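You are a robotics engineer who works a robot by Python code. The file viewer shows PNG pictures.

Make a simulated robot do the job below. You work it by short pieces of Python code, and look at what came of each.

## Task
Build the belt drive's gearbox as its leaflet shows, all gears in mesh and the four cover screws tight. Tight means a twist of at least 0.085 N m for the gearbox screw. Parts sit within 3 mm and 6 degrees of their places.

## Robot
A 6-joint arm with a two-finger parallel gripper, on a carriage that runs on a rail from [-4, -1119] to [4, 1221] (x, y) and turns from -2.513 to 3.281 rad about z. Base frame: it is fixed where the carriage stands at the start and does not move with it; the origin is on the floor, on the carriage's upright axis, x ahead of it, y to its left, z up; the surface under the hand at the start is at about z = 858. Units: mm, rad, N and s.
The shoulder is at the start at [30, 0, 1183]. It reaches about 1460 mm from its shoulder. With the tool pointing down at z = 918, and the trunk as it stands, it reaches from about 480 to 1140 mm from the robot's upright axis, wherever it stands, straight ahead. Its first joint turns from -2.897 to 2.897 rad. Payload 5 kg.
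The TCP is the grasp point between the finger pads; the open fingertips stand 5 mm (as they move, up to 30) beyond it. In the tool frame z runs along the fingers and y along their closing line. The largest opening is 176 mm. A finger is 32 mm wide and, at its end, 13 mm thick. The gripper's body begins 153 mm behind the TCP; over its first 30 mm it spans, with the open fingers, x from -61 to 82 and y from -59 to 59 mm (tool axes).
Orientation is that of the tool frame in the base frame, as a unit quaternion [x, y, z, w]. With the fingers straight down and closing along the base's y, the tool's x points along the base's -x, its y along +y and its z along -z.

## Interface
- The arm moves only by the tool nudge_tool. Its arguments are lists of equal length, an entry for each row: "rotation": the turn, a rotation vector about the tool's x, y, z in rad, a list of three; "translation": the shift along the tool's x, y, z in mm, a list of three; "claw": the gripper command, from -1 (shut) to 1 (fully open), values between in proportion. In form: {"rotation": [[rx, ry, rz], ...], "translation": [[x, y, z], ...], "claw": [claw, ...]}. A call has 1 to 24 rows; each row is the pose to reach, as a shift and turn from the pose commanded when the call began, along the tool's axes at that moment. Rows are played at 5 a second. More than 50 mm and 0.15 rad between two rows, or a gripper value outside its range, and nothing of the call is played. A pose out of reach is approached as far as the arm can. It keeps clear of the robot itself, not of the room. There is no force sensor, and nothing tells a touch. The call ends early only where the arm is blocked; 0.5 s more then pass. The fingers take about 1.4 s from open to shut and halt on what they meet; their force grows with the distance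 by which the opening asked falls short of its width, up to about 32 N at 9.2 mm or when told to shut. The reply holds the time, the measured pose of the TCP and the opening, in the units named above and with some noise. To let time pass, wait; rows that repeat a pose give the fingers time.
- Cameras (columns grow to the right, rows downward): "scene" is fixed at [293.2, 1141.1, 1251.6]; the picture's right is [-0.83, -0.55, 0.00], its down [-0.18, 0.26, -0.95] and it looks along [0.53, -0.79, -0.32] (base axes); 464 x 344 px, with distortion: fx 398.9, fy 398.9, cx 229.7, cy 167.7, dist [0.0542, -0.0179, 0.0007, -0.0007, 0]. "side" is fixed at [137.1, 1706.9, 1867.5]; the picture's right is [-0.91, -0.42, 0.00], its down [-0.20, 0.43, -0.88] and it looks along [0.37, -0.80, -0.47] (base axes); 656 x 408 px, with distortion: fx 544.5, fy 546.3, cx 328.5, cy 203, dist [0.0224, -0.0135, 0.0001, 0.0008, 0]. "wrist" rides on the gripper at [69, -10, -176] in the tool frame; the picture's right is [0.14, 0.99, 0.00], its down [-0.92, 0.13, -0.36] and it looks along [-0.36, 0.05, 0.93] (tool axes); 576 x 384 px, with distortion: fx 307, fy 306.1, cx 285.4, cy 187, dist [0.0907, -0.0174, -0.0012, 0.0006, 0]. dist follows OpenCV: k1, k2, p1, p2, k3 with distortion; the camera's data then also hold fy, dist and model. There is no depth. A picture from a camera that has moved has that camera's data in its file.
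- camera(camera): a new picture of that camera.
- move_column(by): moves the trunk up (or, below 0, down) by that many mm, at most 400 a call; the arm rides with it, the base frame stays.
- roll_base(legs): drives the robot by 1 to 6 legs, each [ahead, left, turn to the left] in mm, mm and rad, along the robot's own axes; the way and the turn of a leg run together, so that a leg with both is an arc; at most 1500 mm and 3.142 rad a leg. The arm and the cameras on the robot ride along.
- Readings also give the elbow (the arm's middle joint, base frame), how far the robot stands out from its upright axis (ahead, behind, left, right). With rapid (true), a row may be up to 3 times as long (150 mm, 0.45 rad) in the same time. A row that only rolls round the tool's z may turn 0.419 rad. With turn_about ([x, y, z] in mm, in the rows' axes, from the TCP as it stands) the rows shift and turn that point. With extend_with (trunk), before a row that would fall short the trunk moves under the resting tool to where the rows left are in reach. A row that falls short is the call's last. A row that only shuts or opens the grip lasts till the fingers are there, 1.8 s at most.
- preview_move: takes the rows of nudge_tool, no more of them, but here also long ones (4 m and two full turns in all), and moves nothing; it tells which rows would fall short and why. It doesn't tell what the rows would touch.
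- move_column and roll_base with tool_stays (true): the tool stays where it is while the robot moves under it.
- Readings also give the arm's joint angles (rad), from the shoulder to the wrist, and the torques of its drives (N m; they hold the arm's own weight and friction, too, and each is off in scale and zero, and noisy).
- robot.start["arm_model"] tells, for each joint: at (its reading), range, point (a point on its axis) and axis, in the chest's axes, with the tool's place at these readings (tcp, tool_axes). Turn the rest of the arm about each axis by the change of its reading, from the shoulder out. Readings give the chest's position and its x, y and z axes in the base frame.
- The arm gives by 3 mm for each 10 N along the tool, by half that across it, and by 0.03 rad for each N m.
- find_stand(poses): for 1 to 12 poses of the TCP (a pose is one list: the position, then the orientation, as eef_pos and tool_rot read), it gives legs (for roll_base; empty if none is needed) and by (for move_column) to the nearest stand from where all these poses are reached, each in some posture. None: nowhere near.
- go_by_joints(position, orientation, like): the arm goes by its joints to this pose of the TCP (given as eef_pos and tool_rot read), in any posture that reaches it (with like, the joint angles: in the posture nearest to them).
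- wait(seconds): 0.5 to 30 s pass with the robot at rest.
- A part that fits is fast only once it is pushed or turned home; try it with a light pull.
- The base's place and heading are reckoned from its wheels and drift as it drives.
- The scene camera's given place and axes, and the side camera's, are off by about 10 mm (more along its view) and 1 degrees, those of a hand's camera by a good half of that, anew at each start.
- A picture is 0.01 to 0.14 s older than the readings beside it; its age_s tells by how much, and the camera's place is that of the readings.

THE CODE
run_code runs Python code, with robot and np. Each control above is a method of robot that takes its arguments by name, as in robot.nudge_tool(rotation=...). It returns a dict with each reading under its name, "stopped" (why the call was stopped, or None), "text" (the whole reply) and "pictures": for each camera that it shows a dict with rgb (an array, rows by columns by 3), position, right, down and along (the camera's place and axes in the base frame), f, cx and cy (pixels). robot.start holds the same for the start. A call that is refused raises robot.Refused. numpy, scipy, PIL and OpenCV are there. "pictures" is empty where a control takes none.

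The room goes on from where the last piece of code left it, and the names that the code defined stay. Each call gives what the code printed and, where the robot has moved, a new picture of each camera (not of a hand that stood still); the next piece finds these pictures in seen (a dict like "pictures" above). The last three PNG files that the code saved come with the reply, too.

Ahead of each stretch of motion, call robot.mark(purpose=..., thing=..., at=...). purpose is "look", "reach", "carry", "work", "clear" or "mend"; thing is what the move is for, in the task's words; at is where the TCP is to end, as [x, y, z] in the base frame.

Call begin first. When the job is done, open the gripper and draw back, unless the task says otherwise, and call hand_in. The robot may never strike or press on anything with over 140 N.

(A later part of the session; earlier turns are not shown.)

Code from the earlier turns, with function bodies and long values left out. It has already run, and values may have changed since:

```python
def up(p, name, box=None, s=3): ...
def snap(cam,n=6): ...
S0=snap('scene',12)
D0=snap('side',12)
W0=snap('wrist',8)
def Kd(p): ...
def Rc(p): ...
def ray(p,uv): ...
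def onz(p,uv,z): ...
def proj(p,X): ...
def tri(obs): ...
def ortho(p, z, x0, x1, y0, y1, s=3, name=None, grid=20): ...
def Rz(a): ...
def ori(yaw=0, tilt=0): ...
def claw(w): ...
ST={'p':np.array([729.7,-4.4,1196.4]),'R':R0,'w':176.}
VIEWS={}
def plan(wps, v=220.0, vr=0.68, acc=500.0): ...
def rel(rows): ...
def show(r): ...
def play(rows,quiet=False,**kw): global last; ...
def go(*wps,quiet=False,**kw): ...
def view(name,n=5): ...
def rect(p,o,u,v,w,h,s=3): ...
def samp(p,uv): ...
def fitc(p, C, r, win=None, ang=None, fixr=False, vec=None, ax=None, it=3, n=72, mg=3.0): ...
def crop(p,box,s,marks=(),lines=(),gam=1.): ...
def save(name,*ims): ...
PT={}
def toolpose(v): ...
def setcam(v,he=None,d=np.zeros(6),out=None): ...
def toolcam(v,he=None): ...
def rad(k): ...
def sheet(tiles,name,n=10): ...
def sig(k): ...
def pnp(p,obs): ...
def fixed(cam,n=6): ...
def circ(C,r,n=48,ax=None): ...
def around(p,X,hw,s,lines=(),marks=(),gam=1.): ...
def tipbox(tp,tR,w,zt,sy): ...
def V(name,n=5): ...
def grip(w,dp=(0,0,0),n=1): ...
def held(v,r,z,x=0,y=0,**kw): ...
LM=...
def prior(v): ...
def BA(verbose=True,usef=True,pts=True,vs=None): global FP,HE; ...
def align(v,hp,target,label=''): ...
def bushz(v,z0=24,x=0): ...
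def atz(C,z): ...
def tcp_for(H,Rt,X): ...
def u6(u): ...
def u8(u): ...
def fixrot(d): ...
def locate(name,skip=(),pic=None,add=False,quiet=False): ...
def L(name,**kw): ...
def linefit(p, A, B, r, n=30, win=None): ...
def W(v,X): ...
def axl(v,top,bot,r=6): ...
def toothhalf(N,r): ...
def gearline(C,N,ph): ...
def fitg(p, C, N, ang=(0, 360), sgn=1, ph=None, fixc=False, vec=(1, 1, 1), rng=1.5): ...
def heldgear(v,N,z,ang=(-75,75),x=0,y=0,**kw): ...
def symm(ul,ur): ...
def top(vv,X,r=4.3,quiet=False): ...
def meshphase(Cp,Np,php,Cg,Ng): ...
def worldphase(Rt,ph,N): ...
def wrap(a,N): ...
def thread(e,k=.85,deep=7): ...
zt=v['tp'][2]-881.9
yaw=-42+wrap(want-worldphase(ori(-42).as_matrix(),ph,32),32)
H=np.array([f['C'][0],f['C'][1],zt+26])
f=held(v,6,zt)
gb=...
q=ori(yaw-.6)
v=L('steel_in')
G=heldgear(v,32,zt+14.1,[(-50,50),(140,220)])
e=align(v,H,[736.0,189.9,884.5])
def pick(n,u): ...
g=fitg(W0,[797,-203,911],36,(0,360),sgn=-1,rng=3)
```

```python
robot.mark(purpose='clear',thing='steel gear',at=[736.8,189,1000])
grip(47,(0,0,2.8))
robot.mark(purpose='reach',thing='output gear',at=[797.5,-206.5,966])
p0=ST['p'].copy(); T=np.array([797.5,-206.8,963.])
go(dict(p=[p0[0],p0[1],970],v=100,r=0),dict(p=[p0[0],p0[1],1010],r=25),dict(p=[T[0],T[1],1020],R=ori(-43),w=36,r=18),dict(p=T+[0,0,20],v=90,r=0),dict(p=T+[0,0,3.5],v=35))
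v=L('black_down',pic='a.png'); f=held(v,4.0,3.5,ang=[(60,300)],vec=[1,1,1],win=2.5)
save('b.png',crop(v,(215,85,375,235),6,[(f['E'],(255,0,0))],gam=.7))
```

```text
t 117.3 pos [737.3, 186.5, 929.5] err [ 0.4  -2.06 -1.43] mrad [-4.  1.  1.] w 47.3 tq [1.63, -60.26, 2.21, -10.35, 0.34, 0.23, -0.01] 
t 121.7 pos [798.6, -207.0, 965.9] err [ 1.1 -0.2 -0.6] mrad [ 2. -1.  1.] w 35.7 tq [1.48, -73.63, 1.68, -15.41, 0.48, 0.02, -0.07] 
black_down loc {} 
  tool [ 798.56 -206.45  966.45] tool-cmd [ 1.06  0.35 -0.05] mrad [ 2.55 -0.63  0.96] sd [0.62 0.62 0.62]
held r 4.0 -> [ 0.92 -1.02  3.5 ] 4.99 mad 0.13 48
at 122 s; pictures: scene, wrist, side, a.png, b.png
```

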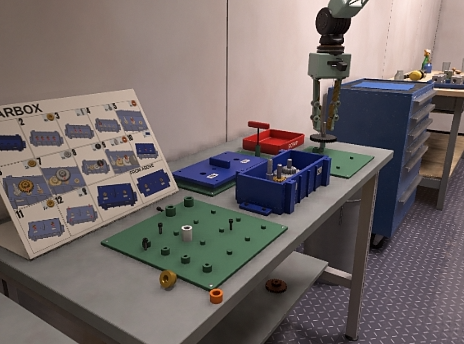

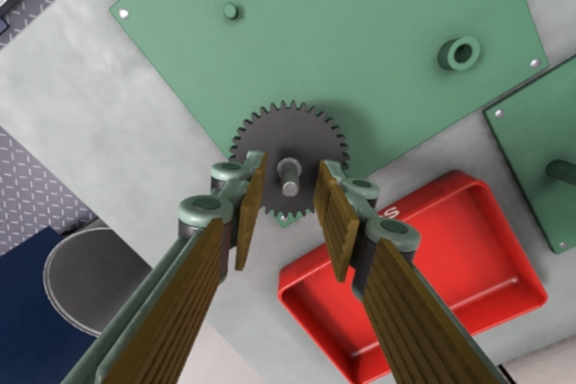

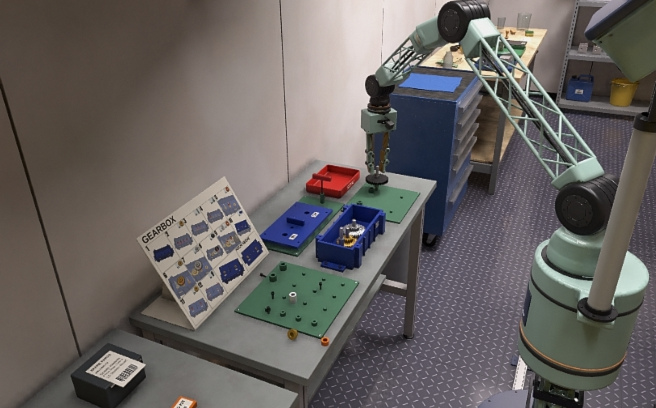

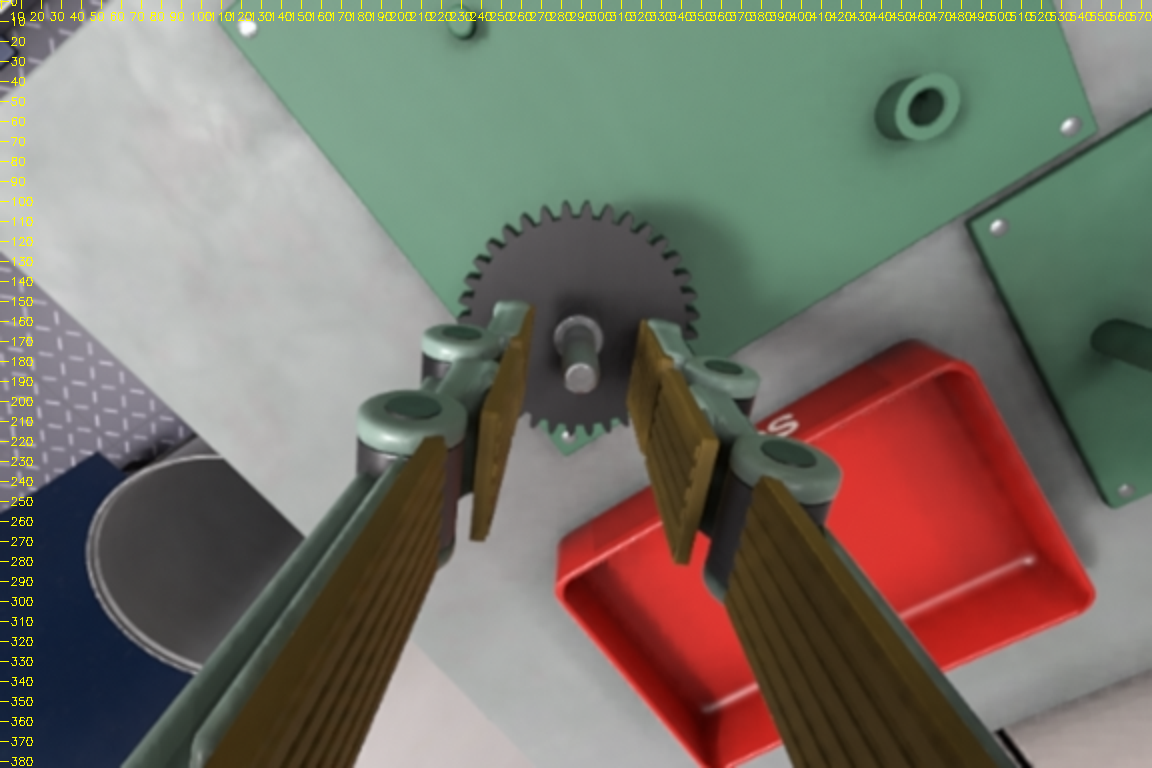

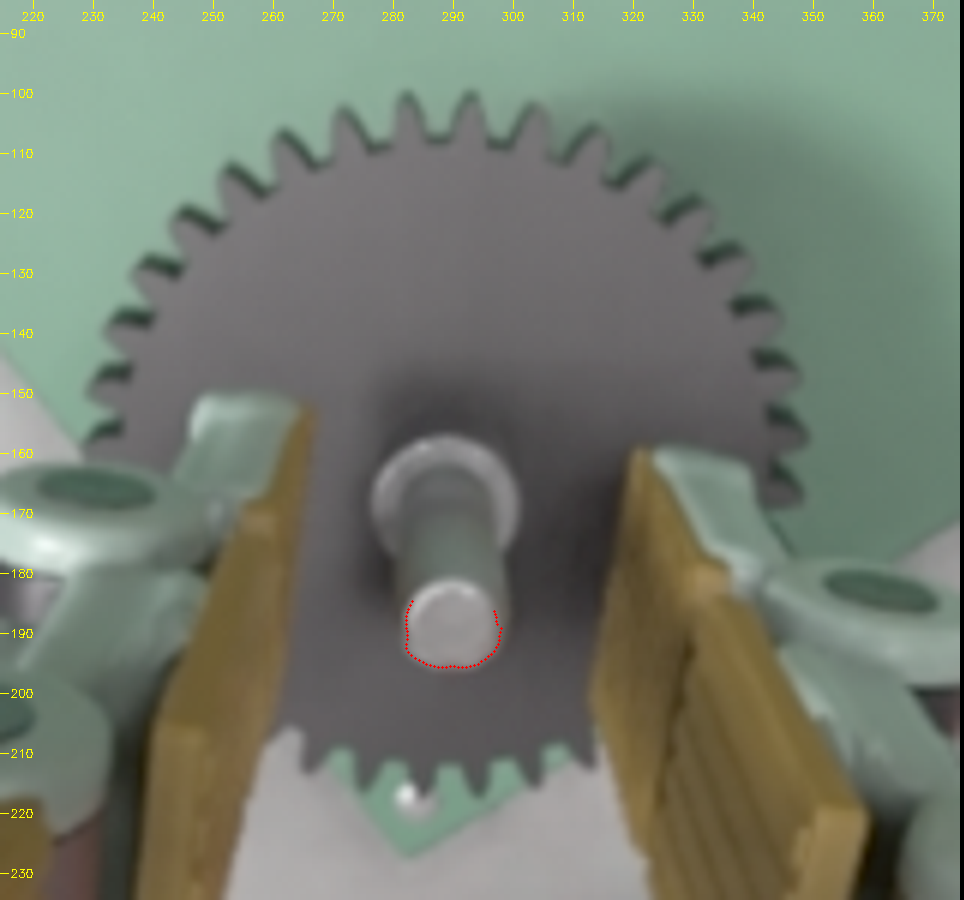

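```python
for z in(53,55,57): G=heldgear(v,36,z,[(-70,70),(165,200)],vec=(.5,-1,.5),x=.5,y=-1)
d=v['tR']@np.array([.3,-.9,0])
play([(ST['p']+d,ST['R'],26),(ST['p']+d,ST['R'],18),(ST['p']+d,ST['R'],0),(ST['p']+d,ST['R'],0)])
v=L('black_held'); f=held(v,4.2,3.5,ang=[(60,300)],vec=[1,1,1]); sh=held(v,9,43,ang=[(-60,60)],fixr=True)
for z in(53,55,57): G=heldgear(v,36,z,(-70,70),vec=(.5,-1,.5),x=.5)
tc=toolcam(v); save('b.png',crop(v,(215,85,375,235),6,[(f['E'],(255,0,0)),(sh['E'],(255,0,0))],[(proj(tc,gearline(G['C'],36,G['ph'])),(255,0,0))],gam=.7))
```

```text
gear in hand {'C': array([ 2.57, -1.54, 53.  ]), 'ph': np.float64(6.073042616030053), 'score': np.float64(0.19007071335434325), 'N': 36}
gear in hand {'C': array([ 2.09, -1.45, 55.  ]), 'ph': np.float64(6.065867278666973), 'score': np.float64(0.20171392238325536), 'N': 36}
gear in hand {'C': array([ 1.61, -1.37, 57.  ]), 'ph': np.float64(6.061405846502483), 'score': np.float64(0.2070244785739267), 'N': 36}
t 123.0 pos [797.5, -207.8, 966.5] err [ 0.83 -0.55  0.  ] mrad [ 1. -3.  1.] w 11.9 tq [1.94, -73.57, 2.32, -15.95, 0.22, 0.25, 0.11] 
black_held loc {} 
  tool [ 797.52 -207.46  966.44] tool-cmd [ 0.86 -0.2  -0.05] mrad [ 2.29 -1.54  1.45] sd [0.62 0.62 0.62]
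held r 4.2 -> [0.85 0.96 3.5 ] 5.34 mad 0.14 48
held r 9 -> [ 0.88 -0.26 43.  ] 9 mad 0.04 22
gear in hand {'C': array([ 2.11, -0.36, 53.  ]), 'ph': np.float64(5.922228986659356), 'score': np.float64(0.19278693523422064), 'N': 36}
gear in hand {'C': array([ 1.69, -0.31, 55.  ]), 'ph': np.float64(5.967191878187359), 'score': np.float64(0.2020678866257012), 'N': 36}
gear in hand {'C': array([ 1.28, -0.26, 57.  ]), 'ph': np.float64(6.011820965879939), 'score': np.float64(0.2062620057721934), 'N': 36}
at 123 s; pictures: scene, wrist, side, b.png
```

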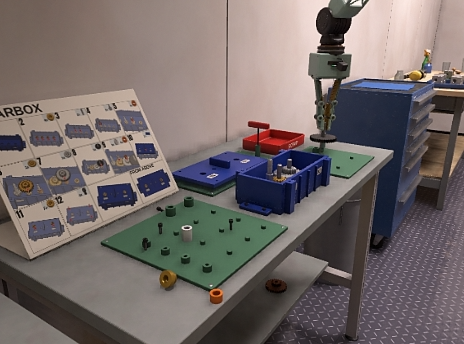

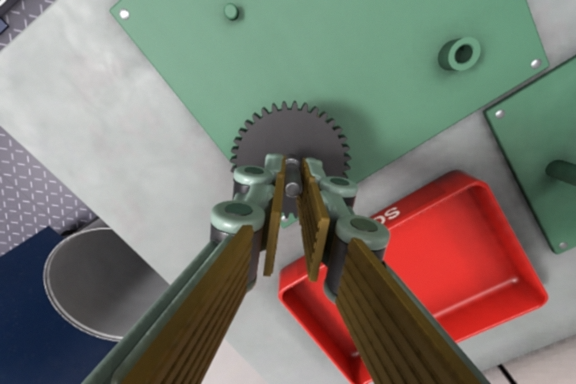

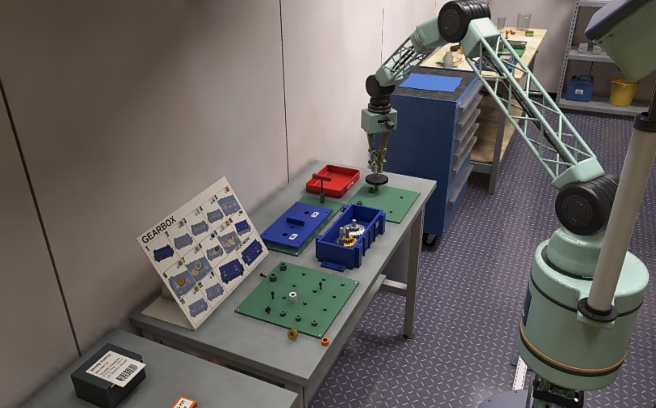

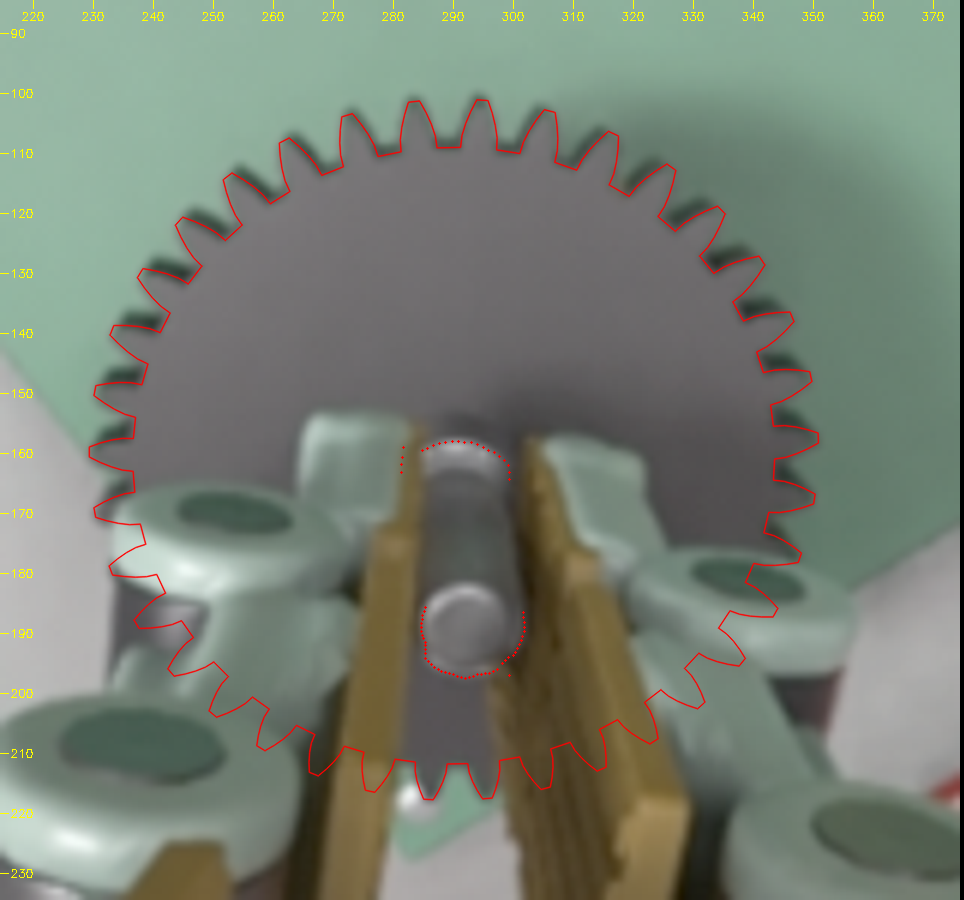

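```python
ph=6.03; zg=58; want=meshphase([736.2,189.6],14,8.0,[736.1,127.6],36)
yaw=-43+wrap(want-worldphase(ori(-43).as_matrix(),ph,36),36); print('want',want,'yaw',yaw)
H=np.array([.85,-.35,110.3]); PT['b4'][:2]=[736.1,127.55]; LM.pop('b4')
robot.mark(purpose='carry',thing='output gear into the OUT bushing',at=[736.5,127.2,967])
p0=ST['p'].copy(); T=tcp_for(H,ori(yaw),PT['b4']+[0,-.5,5])
go(dict(p=[p0[0],p0[1],1068],r=35,v=150),dict(p=[T[0],T[1],1068],R=ori(yaw),r=15),dict(p=T+[0,0,12],v=90,r=0),dict(p=T,v=30),acc=400)
v=L('black_low',pic='a.png'); sh=held(v,9,43,ang=[(-60,60)],fixr=True,x=.8); G=heldgear(v,36,zg,(-70,70),vec=(1,.6,-1),x=.8); e=align(v,H,PT['b4'])
g=fitg(v,[736.2,189.6,911.8],14,(20,200)); print(g); gs=fitg(v,[736.2,189.6,897.8],32,(120,215)); print(gs)
print('phase',worldphase(v['tR'],ph,36),'want',meshphase(g['C'],14,g['ph'],PT['b4'],36))
save('b.png',crop(v,(220,60,420,230),6,lines=[(proj(v,gearline(g['C'],14,g['ph'])),(255,0,0)),(proj(toolcam(v),gearline(G['C'],36,G['ph'])),(0,255,0))]))
```

```text
want 6.76053823963035 yaw -47.20946176036965
t 127.3 pos [737.8, 128.0, 985.7] err [ 0.87  1.34 -0.76] mrad [2. 4. 5.] w 11.9 tq [2.3, -63.32, 2.66, -14.91, 0.32, 0.33, 0.02] 
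black_low loc {'bNR': [0.0, 0.0], 'cNL': [0.1, 0.0], 'cA1': [-0.1, -0.0], 'cA2': [-0.1, -0.0]} 
  tool [737.32 128.04 984.73] tool-cmd [ 0.38  1.38 -1.73] mrad [2.77 3.49 5.07] sd [0.19 0.19 0.28]
held r 9 -> [ 0.86 -0.26 43.  ] 9 mad 0.08 23
gear in hand {'C': array([ 0.28, -0.28, 58.  ]), 'ph': np.float64(6.583093597883426), 'score': np.float64(0.2826294638711073), 'N': 36}
 part at [736.09 128.73 874.43] to go [ 0.01 -1.18 -3.27]
{'C': array([737.87, 191.35, 911.8 ]), 'ph': np.float64(16.82248281594913), 'score': np.float64(0.673670684121299), 'N': 14}
{'C': array([737.34, 188.59, 897.8 ]), 'ph': np.float64(6.327515182011798), 'score': np.float64(1.1575053436428318), 'N': 32}
phase 7.050635527075599 want 1.2469236681614717
at 127 s; pictures: scene, wrist, side, a.png, b.png
```

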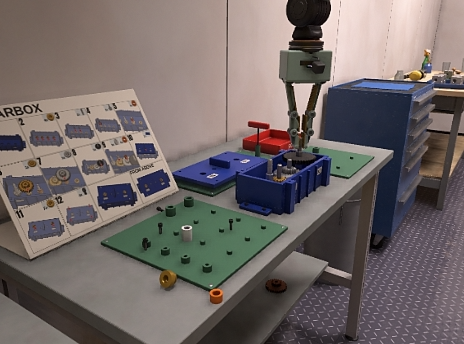

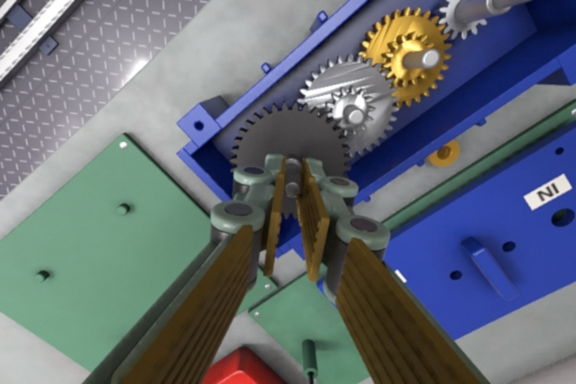

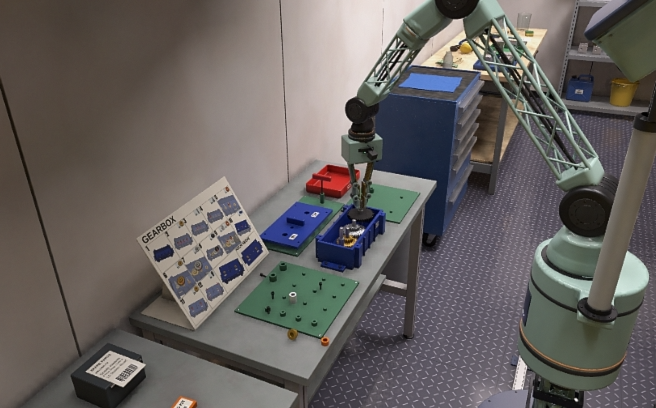

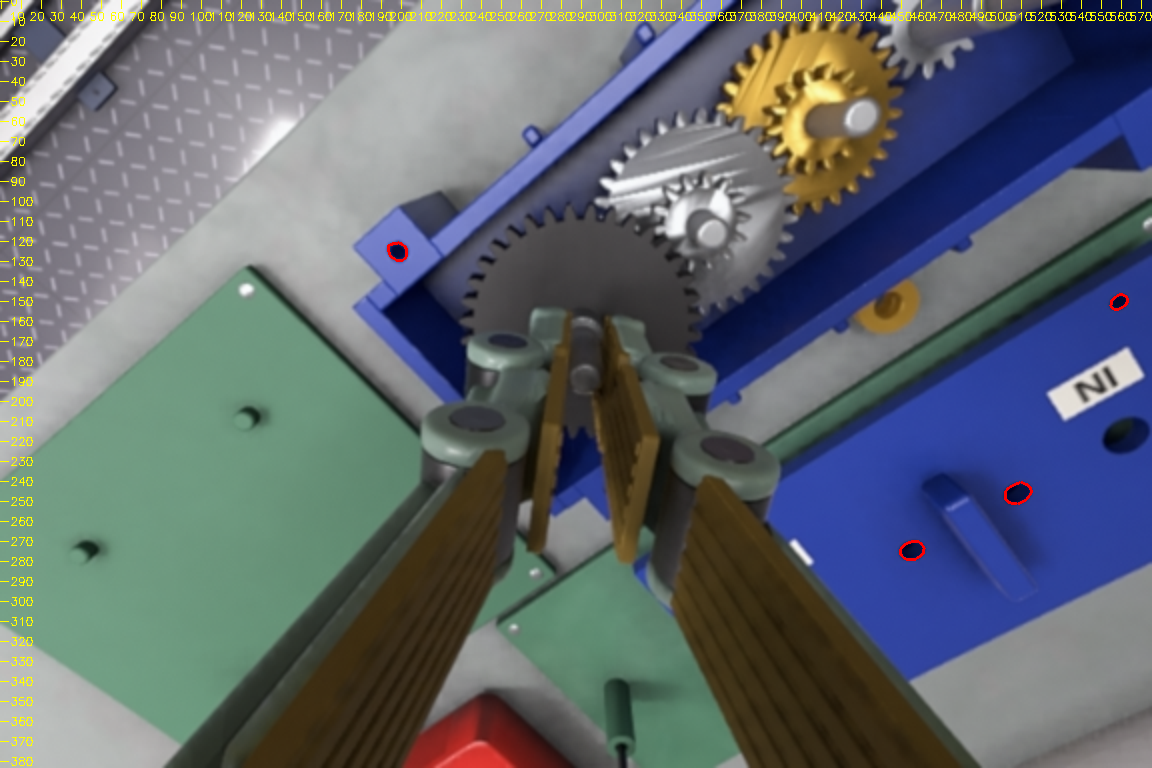

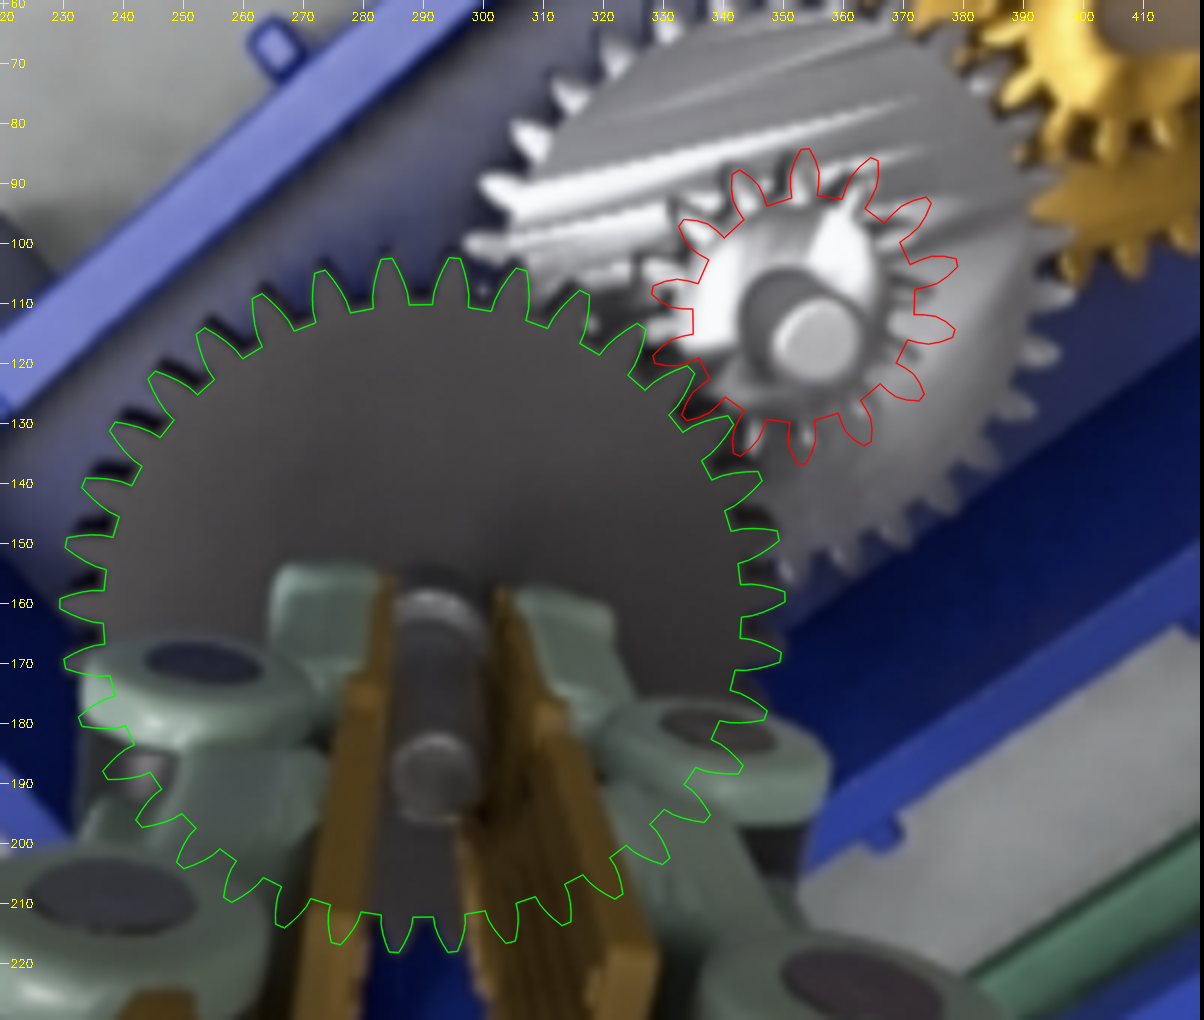

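```python
ft=top(v,[736.4,189.4,933.9]); ft2=top(v,[736.6,247,933.9])
gs=fitg(v,[736.4,189.4,897.8],32,[(130,235),(315,380)]); print(gs)
c=np.array([*(ft['C'][:2]*.6+gs['C'][:2]*.4),911.8])
g=fitg(v,c,14,[(130,240),(300,350)],fixc=True); print(g)
print('want',meshphase(c,14,g['ph'],PT['b4'],36),meshphase(c,14,7.9,PT['b4'],36),'have',worldphase(v['tR'],6.03,36),worldphase(v['tR'],6.58,36))
save('b.png',crop(v,(315,75,390,150),9,lines=[(proj(v,gearline(c,14,7.9)),(255,0,0))]),crop(v,(315,75,390,150),9))
```

```text
top [736.69 188.88 933.9 ] 4.68 0.05
top [736.38 247.33 933.9 ] 4.61 0.07
{'C': array([737.01, 188.88, 897.8 ]), 'ph': np.float64(6.2990611751928), 'score': np.float64(0.8475492543493305), 'N': 32}
{'C': array([736.82, 188.88, 911.8 ]), 'ph': np.float64(5.892857142857143), 'score': np.float64(0.604170963170891), 'N': 14}
want 6.776059232487228 5.995503676931676 have 7.050635527075599 6.500630782208589
at 127 s; pictures: b.png
```

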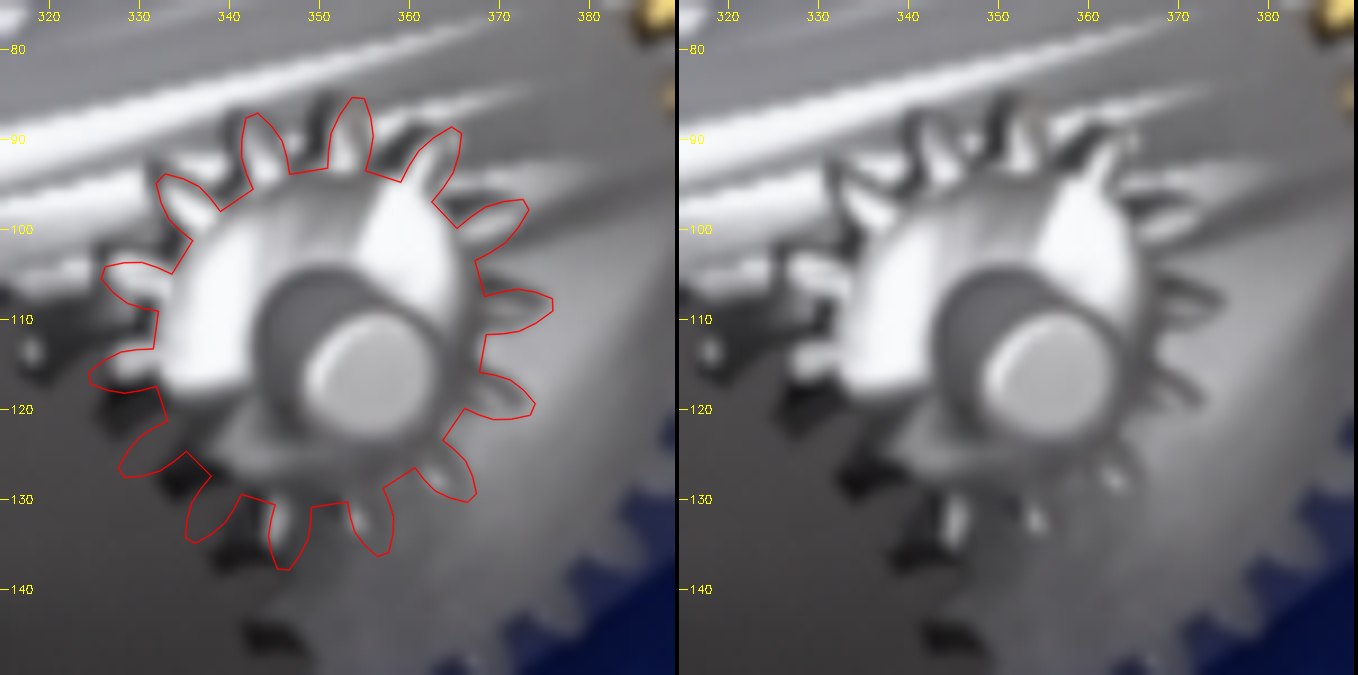

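```python
q=ori(yaw-.6); dd=np.array([.1,-1.1,0])
go(dict(p=ST['p']+dd+[0,0,-1],R=q,v=6,r=0),dict(p=ST['p']+dd+[0,0,e[2]-6.5],v=16))
v=L('black_on'); sh=held(v,9,43,ang=[(-60,60)],fixr=True,x=.8); e=align(v,H,PT['b4'])
if v['tp'][2]-ST['p'][2]<1 and abs(sh['C'][0]-.86)<.5:
    go(dict(p=ST['p']+[.5*e[0],.5*e[1],e[2]-14.5-2.5],v=18))
    v=L('black_in'); sh=held(v,9,43,ang=[(-60,60)],fixr=True,x=.8); e=align(v,H,PT['b4'])
save('b.png',crop(v,(220,40,440,230),5,gam=.7))
```

```text
t 128.7 pos [738.3, 125.7, 974.9] err [ 1.27  0.14 -1.79] mrad [ 1.  6. -2.] w 11.9 tq [2.08, -64.61, 2.23, -15.11, 0.47, -0.23, 0.2] 
black_on loc {'bNR': [-0.0, -0.2], 'cA1': [0.0, 0.1], 'cA2': [0.0, -0.0], 'bushC': [0.0, -0.2]} 
  tool [738.16 126.47 976.35] tool-cmd [ 1.13  0.91 -0.35] mrad [ 1.85  5.31 -2.56] sd [0.2  0.19 0.29]
held r 9 -> [ 0.9  -0.28 43.  ] 9 mad 0.1 23
 part at [736.75 127.07 866.05] to go [-0.65  0.48  5.11]
t 129.7 pos [737.9, 126.4, 965.3] err [1.19 0.6  0.5 ] mrad [-0.  4. -2.] w 11.9 tq [1.66, -62.0, 2.78, -13.45, 0.33, -0.01, 0.04] 
black_in loc {'bNR': [0.0, -0.2], 'cA1': [0.0, 0.1], 'cA2': [-0.0, -0.0]} 
  tool [737.04 126.7  965.51] tool-cmd [0.33 0.9  0.7 ] mrad [ 0.79  3.   -1.7 ] sd [0.19 0.18 0.29]
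held r 9 -> [ 0.9  -0.24 43.  ] 9 mad 0.06 23
 part at [735.88 127.19 855.21] to go [ 0.22  0.36 15.95]
at 130 s; pictures: scene, wrist, side, b.png
```

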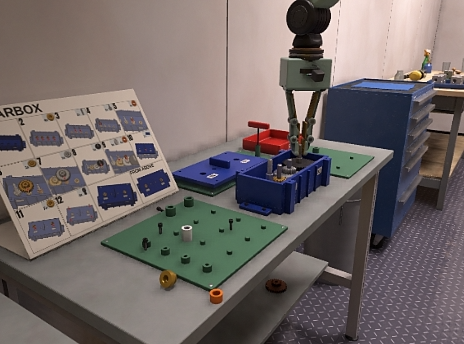

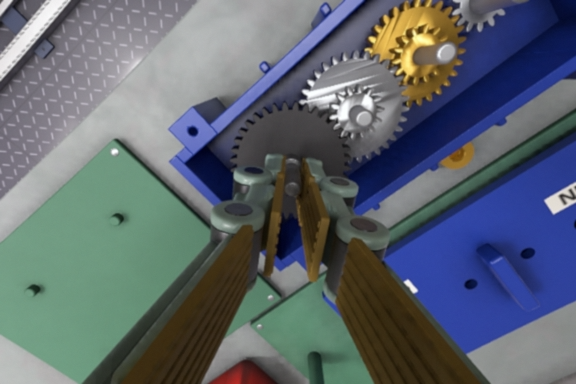

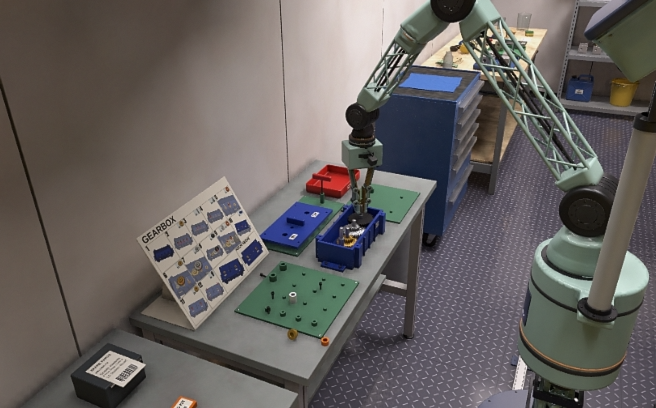

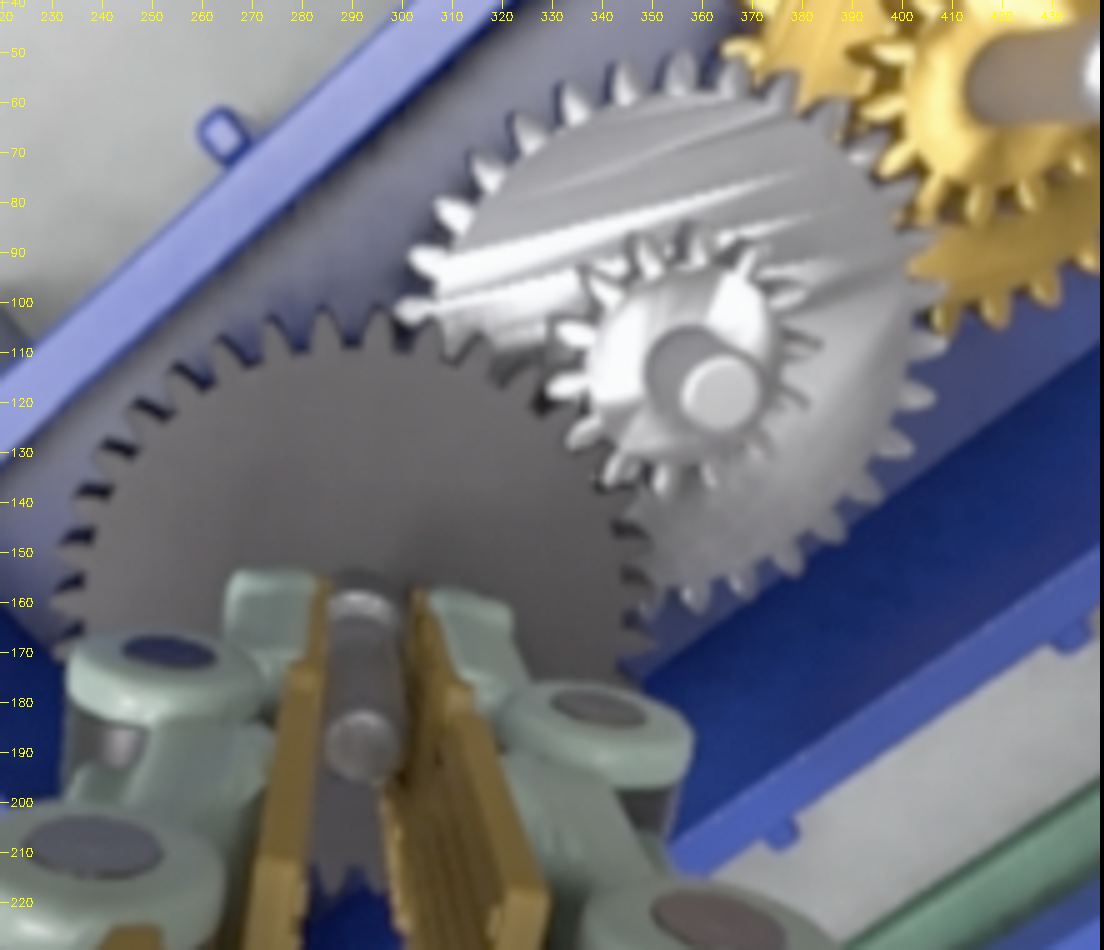

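```python
robot.mark(purpose='clear',thing='output gear',at=[737,126.7,1015])
grip(26,(0,0,.3))
robot.mark(purpose='reach',thing='white spacer',at=[768.9,583.2,898])
p0=ST['p'].copy(); T=PT['white']+[.3,0,0]
go(dict(p=p0+[0,0,26],v=80,r=0),dict(p=[p0[0],p0[1],1018],r=14),dict(p=[757,380,1012],r=60),dict(p=[T[0],T[1],965],R=ori(-45),w=34,r=35),dict(p=T+[0,0,33],v=120,r=0),dict(p=T+[0,0,15.5],v=35))
v=L('white_down',pic='a.png',skip=['white']); f=held(v,5.9,15.5); g=held(v,10.5,15.5,ang=[(70,290)]); save('b.png',crop(v,(250,135,335,220),8,[(f['E'],(255,0,0)),(g['E'],(255,0,0))]))
```

```text
t 130.3 pos [736.5, 124.0, 964.4] err [-0.21 -1.8  -0.7 ] mrad [ 0.  0. -3.] w 26.3 tq [1.59, -59.47, 2.24, -12.72, 0.26, 0.16, 0.07] 
t 134.6 pos [769.7, 583.2, 898.1] err [ 0.49  0.04 -0.2 ] mrad [ 0.  0. -3.] w 34.6 tq [1.67, -67.89, 2.1, -12.52, 0.28, 0.15, 0.08] 
white_down loc {'s2': [0.0, -0.0], 's4': [0.0, 0.0]} 
  tool [769.28 583.45 898.1 ] tool-cmd [ 0.06  0.3  -0.2 ] mrad [ 0.42 -0.5  -2.7 ] sd [0.12 0.09 0.32]
held r 5.9 -> [-0.29 -0.11 15.5 ] 6.79 mad 0.16 72
held r 10.5 -> [-0.27 -0.13 15.5 ] 10.62 mad 0.06 44
at 135 s; pictures: scene, wrist, side, a.png, b.png
```

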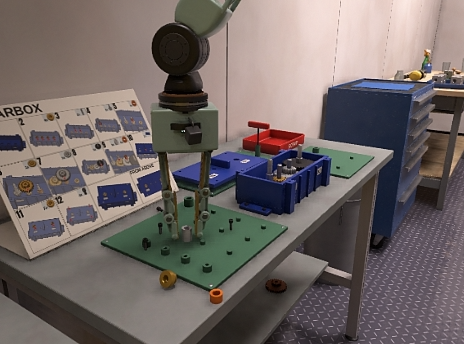

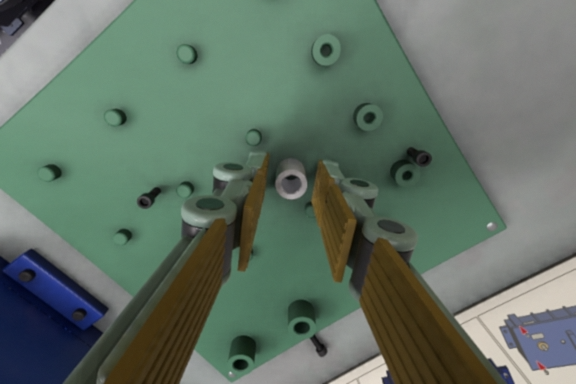

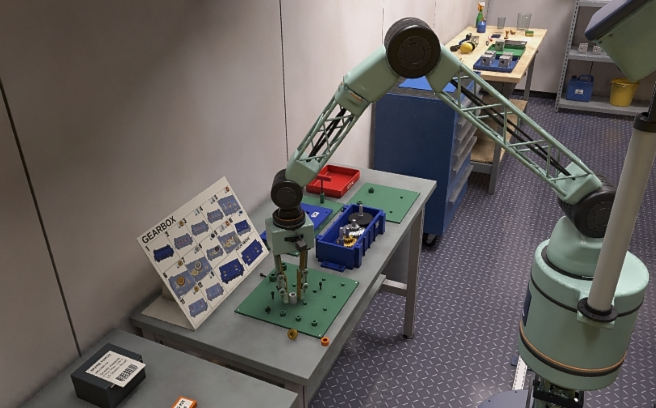

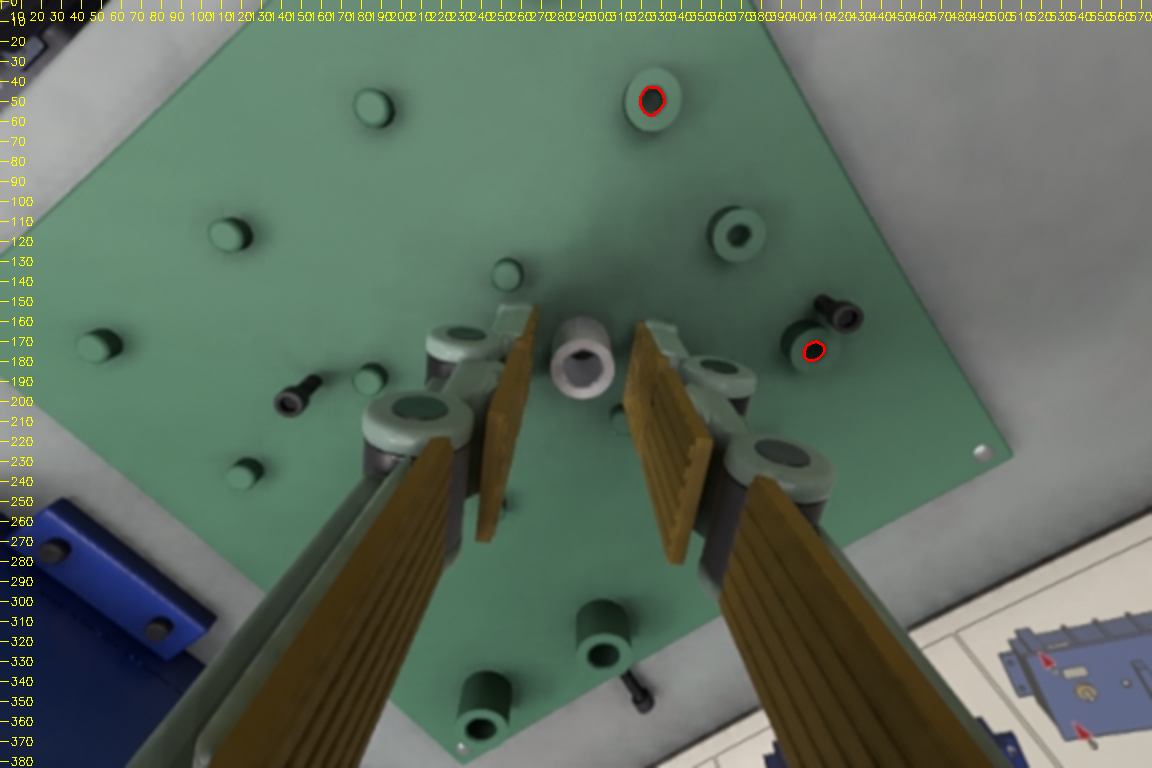

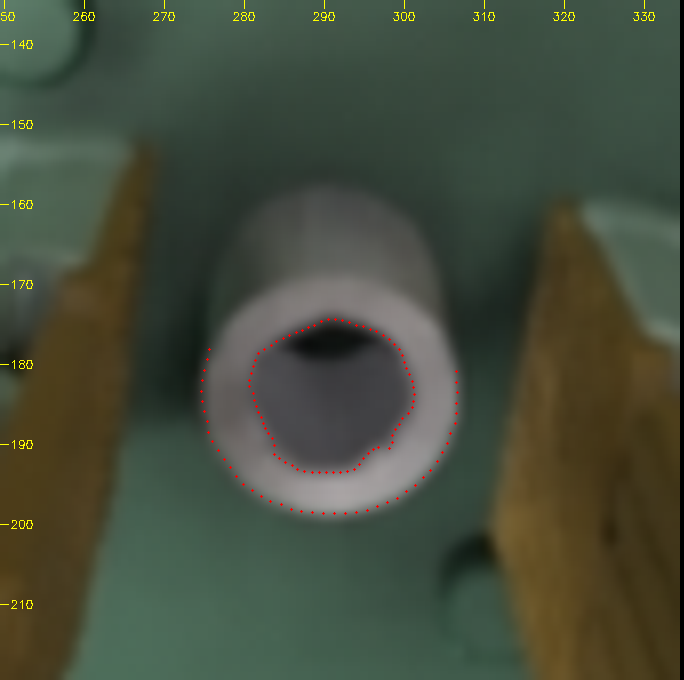

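```python
grip(8,n=2); LM.pop('white')
v=L('white_held'); zt=v['tp'][2]-882.8; g=held(v,10.5,zt,ang=[(-50,50),(130,230)])
H=np.array([g['C'][0],0,zt+26.3])
vv=VIEWS['black_on']; ft=top(VIEWS['steel_in'],PT['t2']); ft2=top(vv,PT['t2']); PT['t2'][:2]=(ft['C'][:2]+ft2['C'][:2])/2
robot.mark(purpose='carry',thing='white spacer onto the first axle',at=[736.5,247.3,939])
p0=ST['p'].copy(); T=tcp_for(H,ori(-45),PT['t2']+[0,0,4.5])
go(dict(p=[p0[0],p0[1],985],r=45,v=170),dict(p=[748,380,1022],r=50),dict(p=[T[0],T[1],1020],r=16),dict(p=T+[0,0,9],v=70,r=0),dict(p=T,v=30))
v=L('white_low',pic='a.png'); g=held(v,10.5,zt,ang=[(-50,50),(130,230)]); H=np.array([*g['C'][:2],zt+26.3]); e=align(v,H,PT['t2'])
save('b.png',crop(v,(255,135,330,210),10,[(g['E'],(255,0,0))],[(proj(v,circ(PT['t2'],4.4)),(0,255,0))]))
```

```text
t 135.5 pos [769.7, 583.2, 897.9] err [ 0.49  0.04 -0.4 ] mrad [ 0.  0. -3.] w 20.6 tq [1.93, -68.92, 2.69, -12.92, 0.28, 0.3, -0.07] 
white_held loc {'s2': [0.1, -0.1], 's3': [-0.2, -0.0], 's4': [0.1, 0.1]} 
  tool [769.25 583.33 898.29] tool-cmd [ 0.03  0.18 -0.01] mrad [ 0.52 -0.65 -2.88] sd [0.12 0.09 0.32]
held r 10.5 -> [-0.17  0.09 15.49] 10.57 mad 0.05 40
top [736.43 247.18 933.9 ] 4.76 0.08
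top [736.81 247.76 933.9 ] 4.64 0.09
t 139.1 pos [735.5, 248.9, 978.4] err [-1.    1.31 -1.79] mrad [ 0.  0. -3.] w 16.5 tq [2.73, -59.48, 2.7, -12.29, 0.34, 0.19, 0.0] 
white_low loc {'bNR': [-0.1, -0.1], 'bNL': [-0.3, 0.1], 'bFL': [0.2, -0.1], 'cNR': [0.1, -0.0], 'cNL': [-0.0, 0.1], 'cFL': [0.0, 0.1], 'cOUT': [-0.0, -0.2], 'cIN': [0.1, 0.0]} 
  tool [735.79 248.84 978.64] tool-cmd [-0.71  1.25 -1.55] mrad [ 1.12 -0.9  -2.31] sd [0.13 0.14 0.19]
held r 10.5 -> [ 0.15 -0.15 15.49] 11.07 mad 0.47 33
 part at [735.62 248.89 936.85] to go [ 1.   -1.42 -2.95]
at 139 s; pictures: scene, wrist, side, a.png, b.png
```

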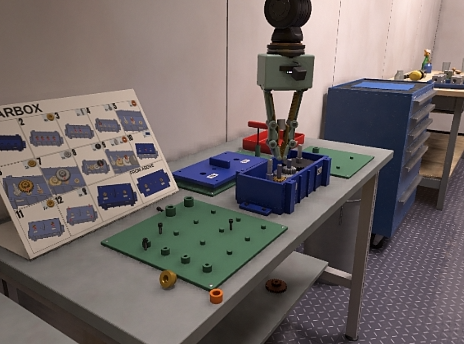

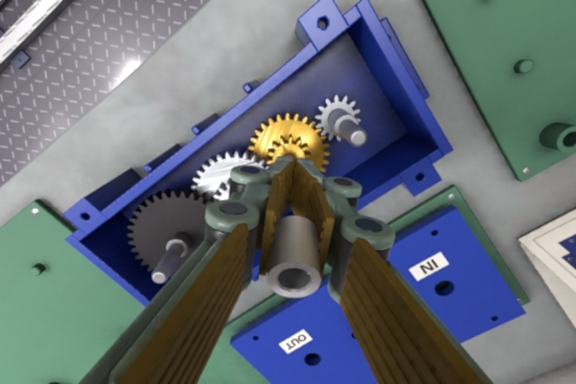

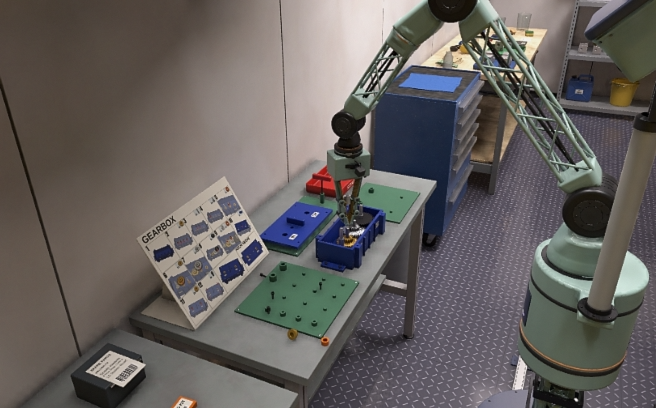

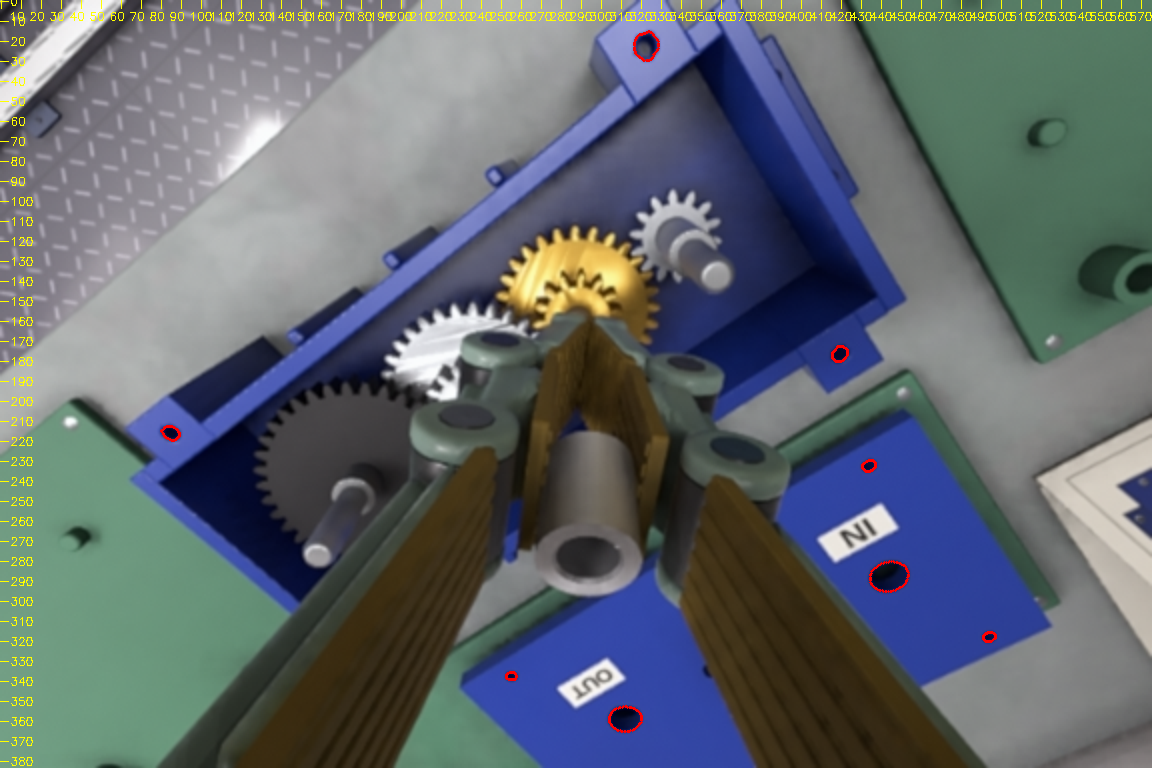

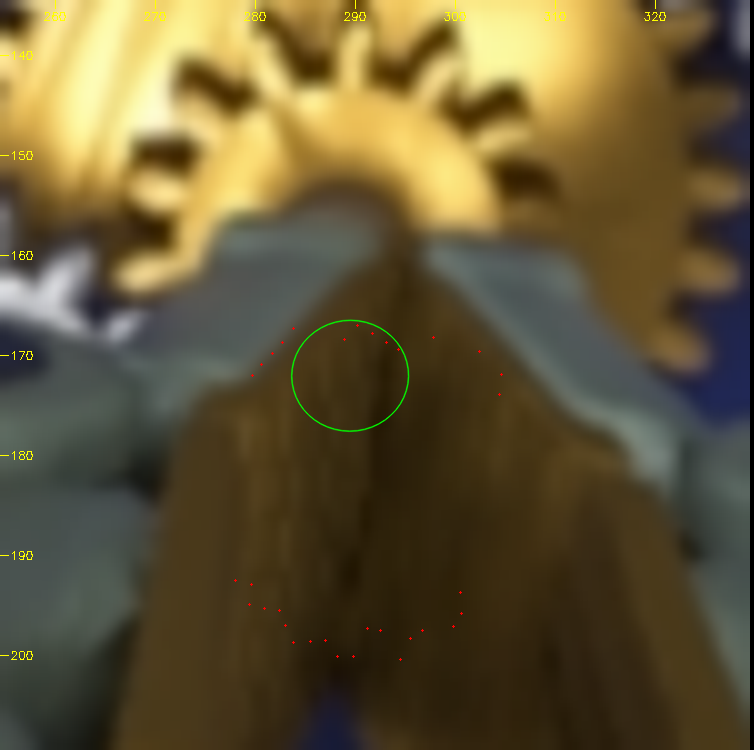

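```python
v0=VIEWS['white_low']; v=L('white_low2'); s=fixed('scene',10); d=fixed('side',10); tc=toolcam(v)
print('change',np.abs(v['f32']-v0['f32']).mean())
C=onz(tc,(293.8,277.5),-74); f=fitc(tc,C,10.5,win=1.2,it=5); print(f['C'],f['r'],f['mad']); c=tc['position']; Cs=c+(f['C']-c)*10.57/f['r']; print('top by size',Cs)
Ls=[circ(Cs,10.5),circ(Cs+[0,0,26.3],10.5)]
save('a.png',crop(v,(230,150,360,310),5,[(f['E'],(0,255,0))],[(proj(tc,l),(255,0,0)) for l in Ls],gam=.7),crop(VIEWS['white_held'],(230,150,360,310),5,gam=.7))
LW=[W(v,l) for l in Ls]
save('b.png',around(s,W(v,[0,0,-35]),(22,34),13,LW,gam=.6),around(d,W(v,[0,0,-35]),(22,34),13,LW,gam=.6))
```

```text
white_low2 loc {'bNR': [-0.1, -0.1], 'bNL': [-0.3, 0.1], 'bFL': [0.2, -0.1], 'cNR': [0.1, -0.0], 'cNL': [-0.0, 0.1], 'cFL': [0.0, 0.1], 'cOUT': [-0.0, -0.2], 'cIN': [0.1, 0.0]} 
  tool [735.79 248.85 978.66] tool-cmd [-0.71  1.26 -1.53] mrad [ 1.17 -0.88 -2.3 ] sd [0.13 0.14 0.19]
change 2.0948377
[ -4.44   0.27 -74.  ] 11.586670553934994 0.14147628025205883
top by size [  2.08  -0.95 -82.87]
at 139 s; pictures: a.png, b.png
```

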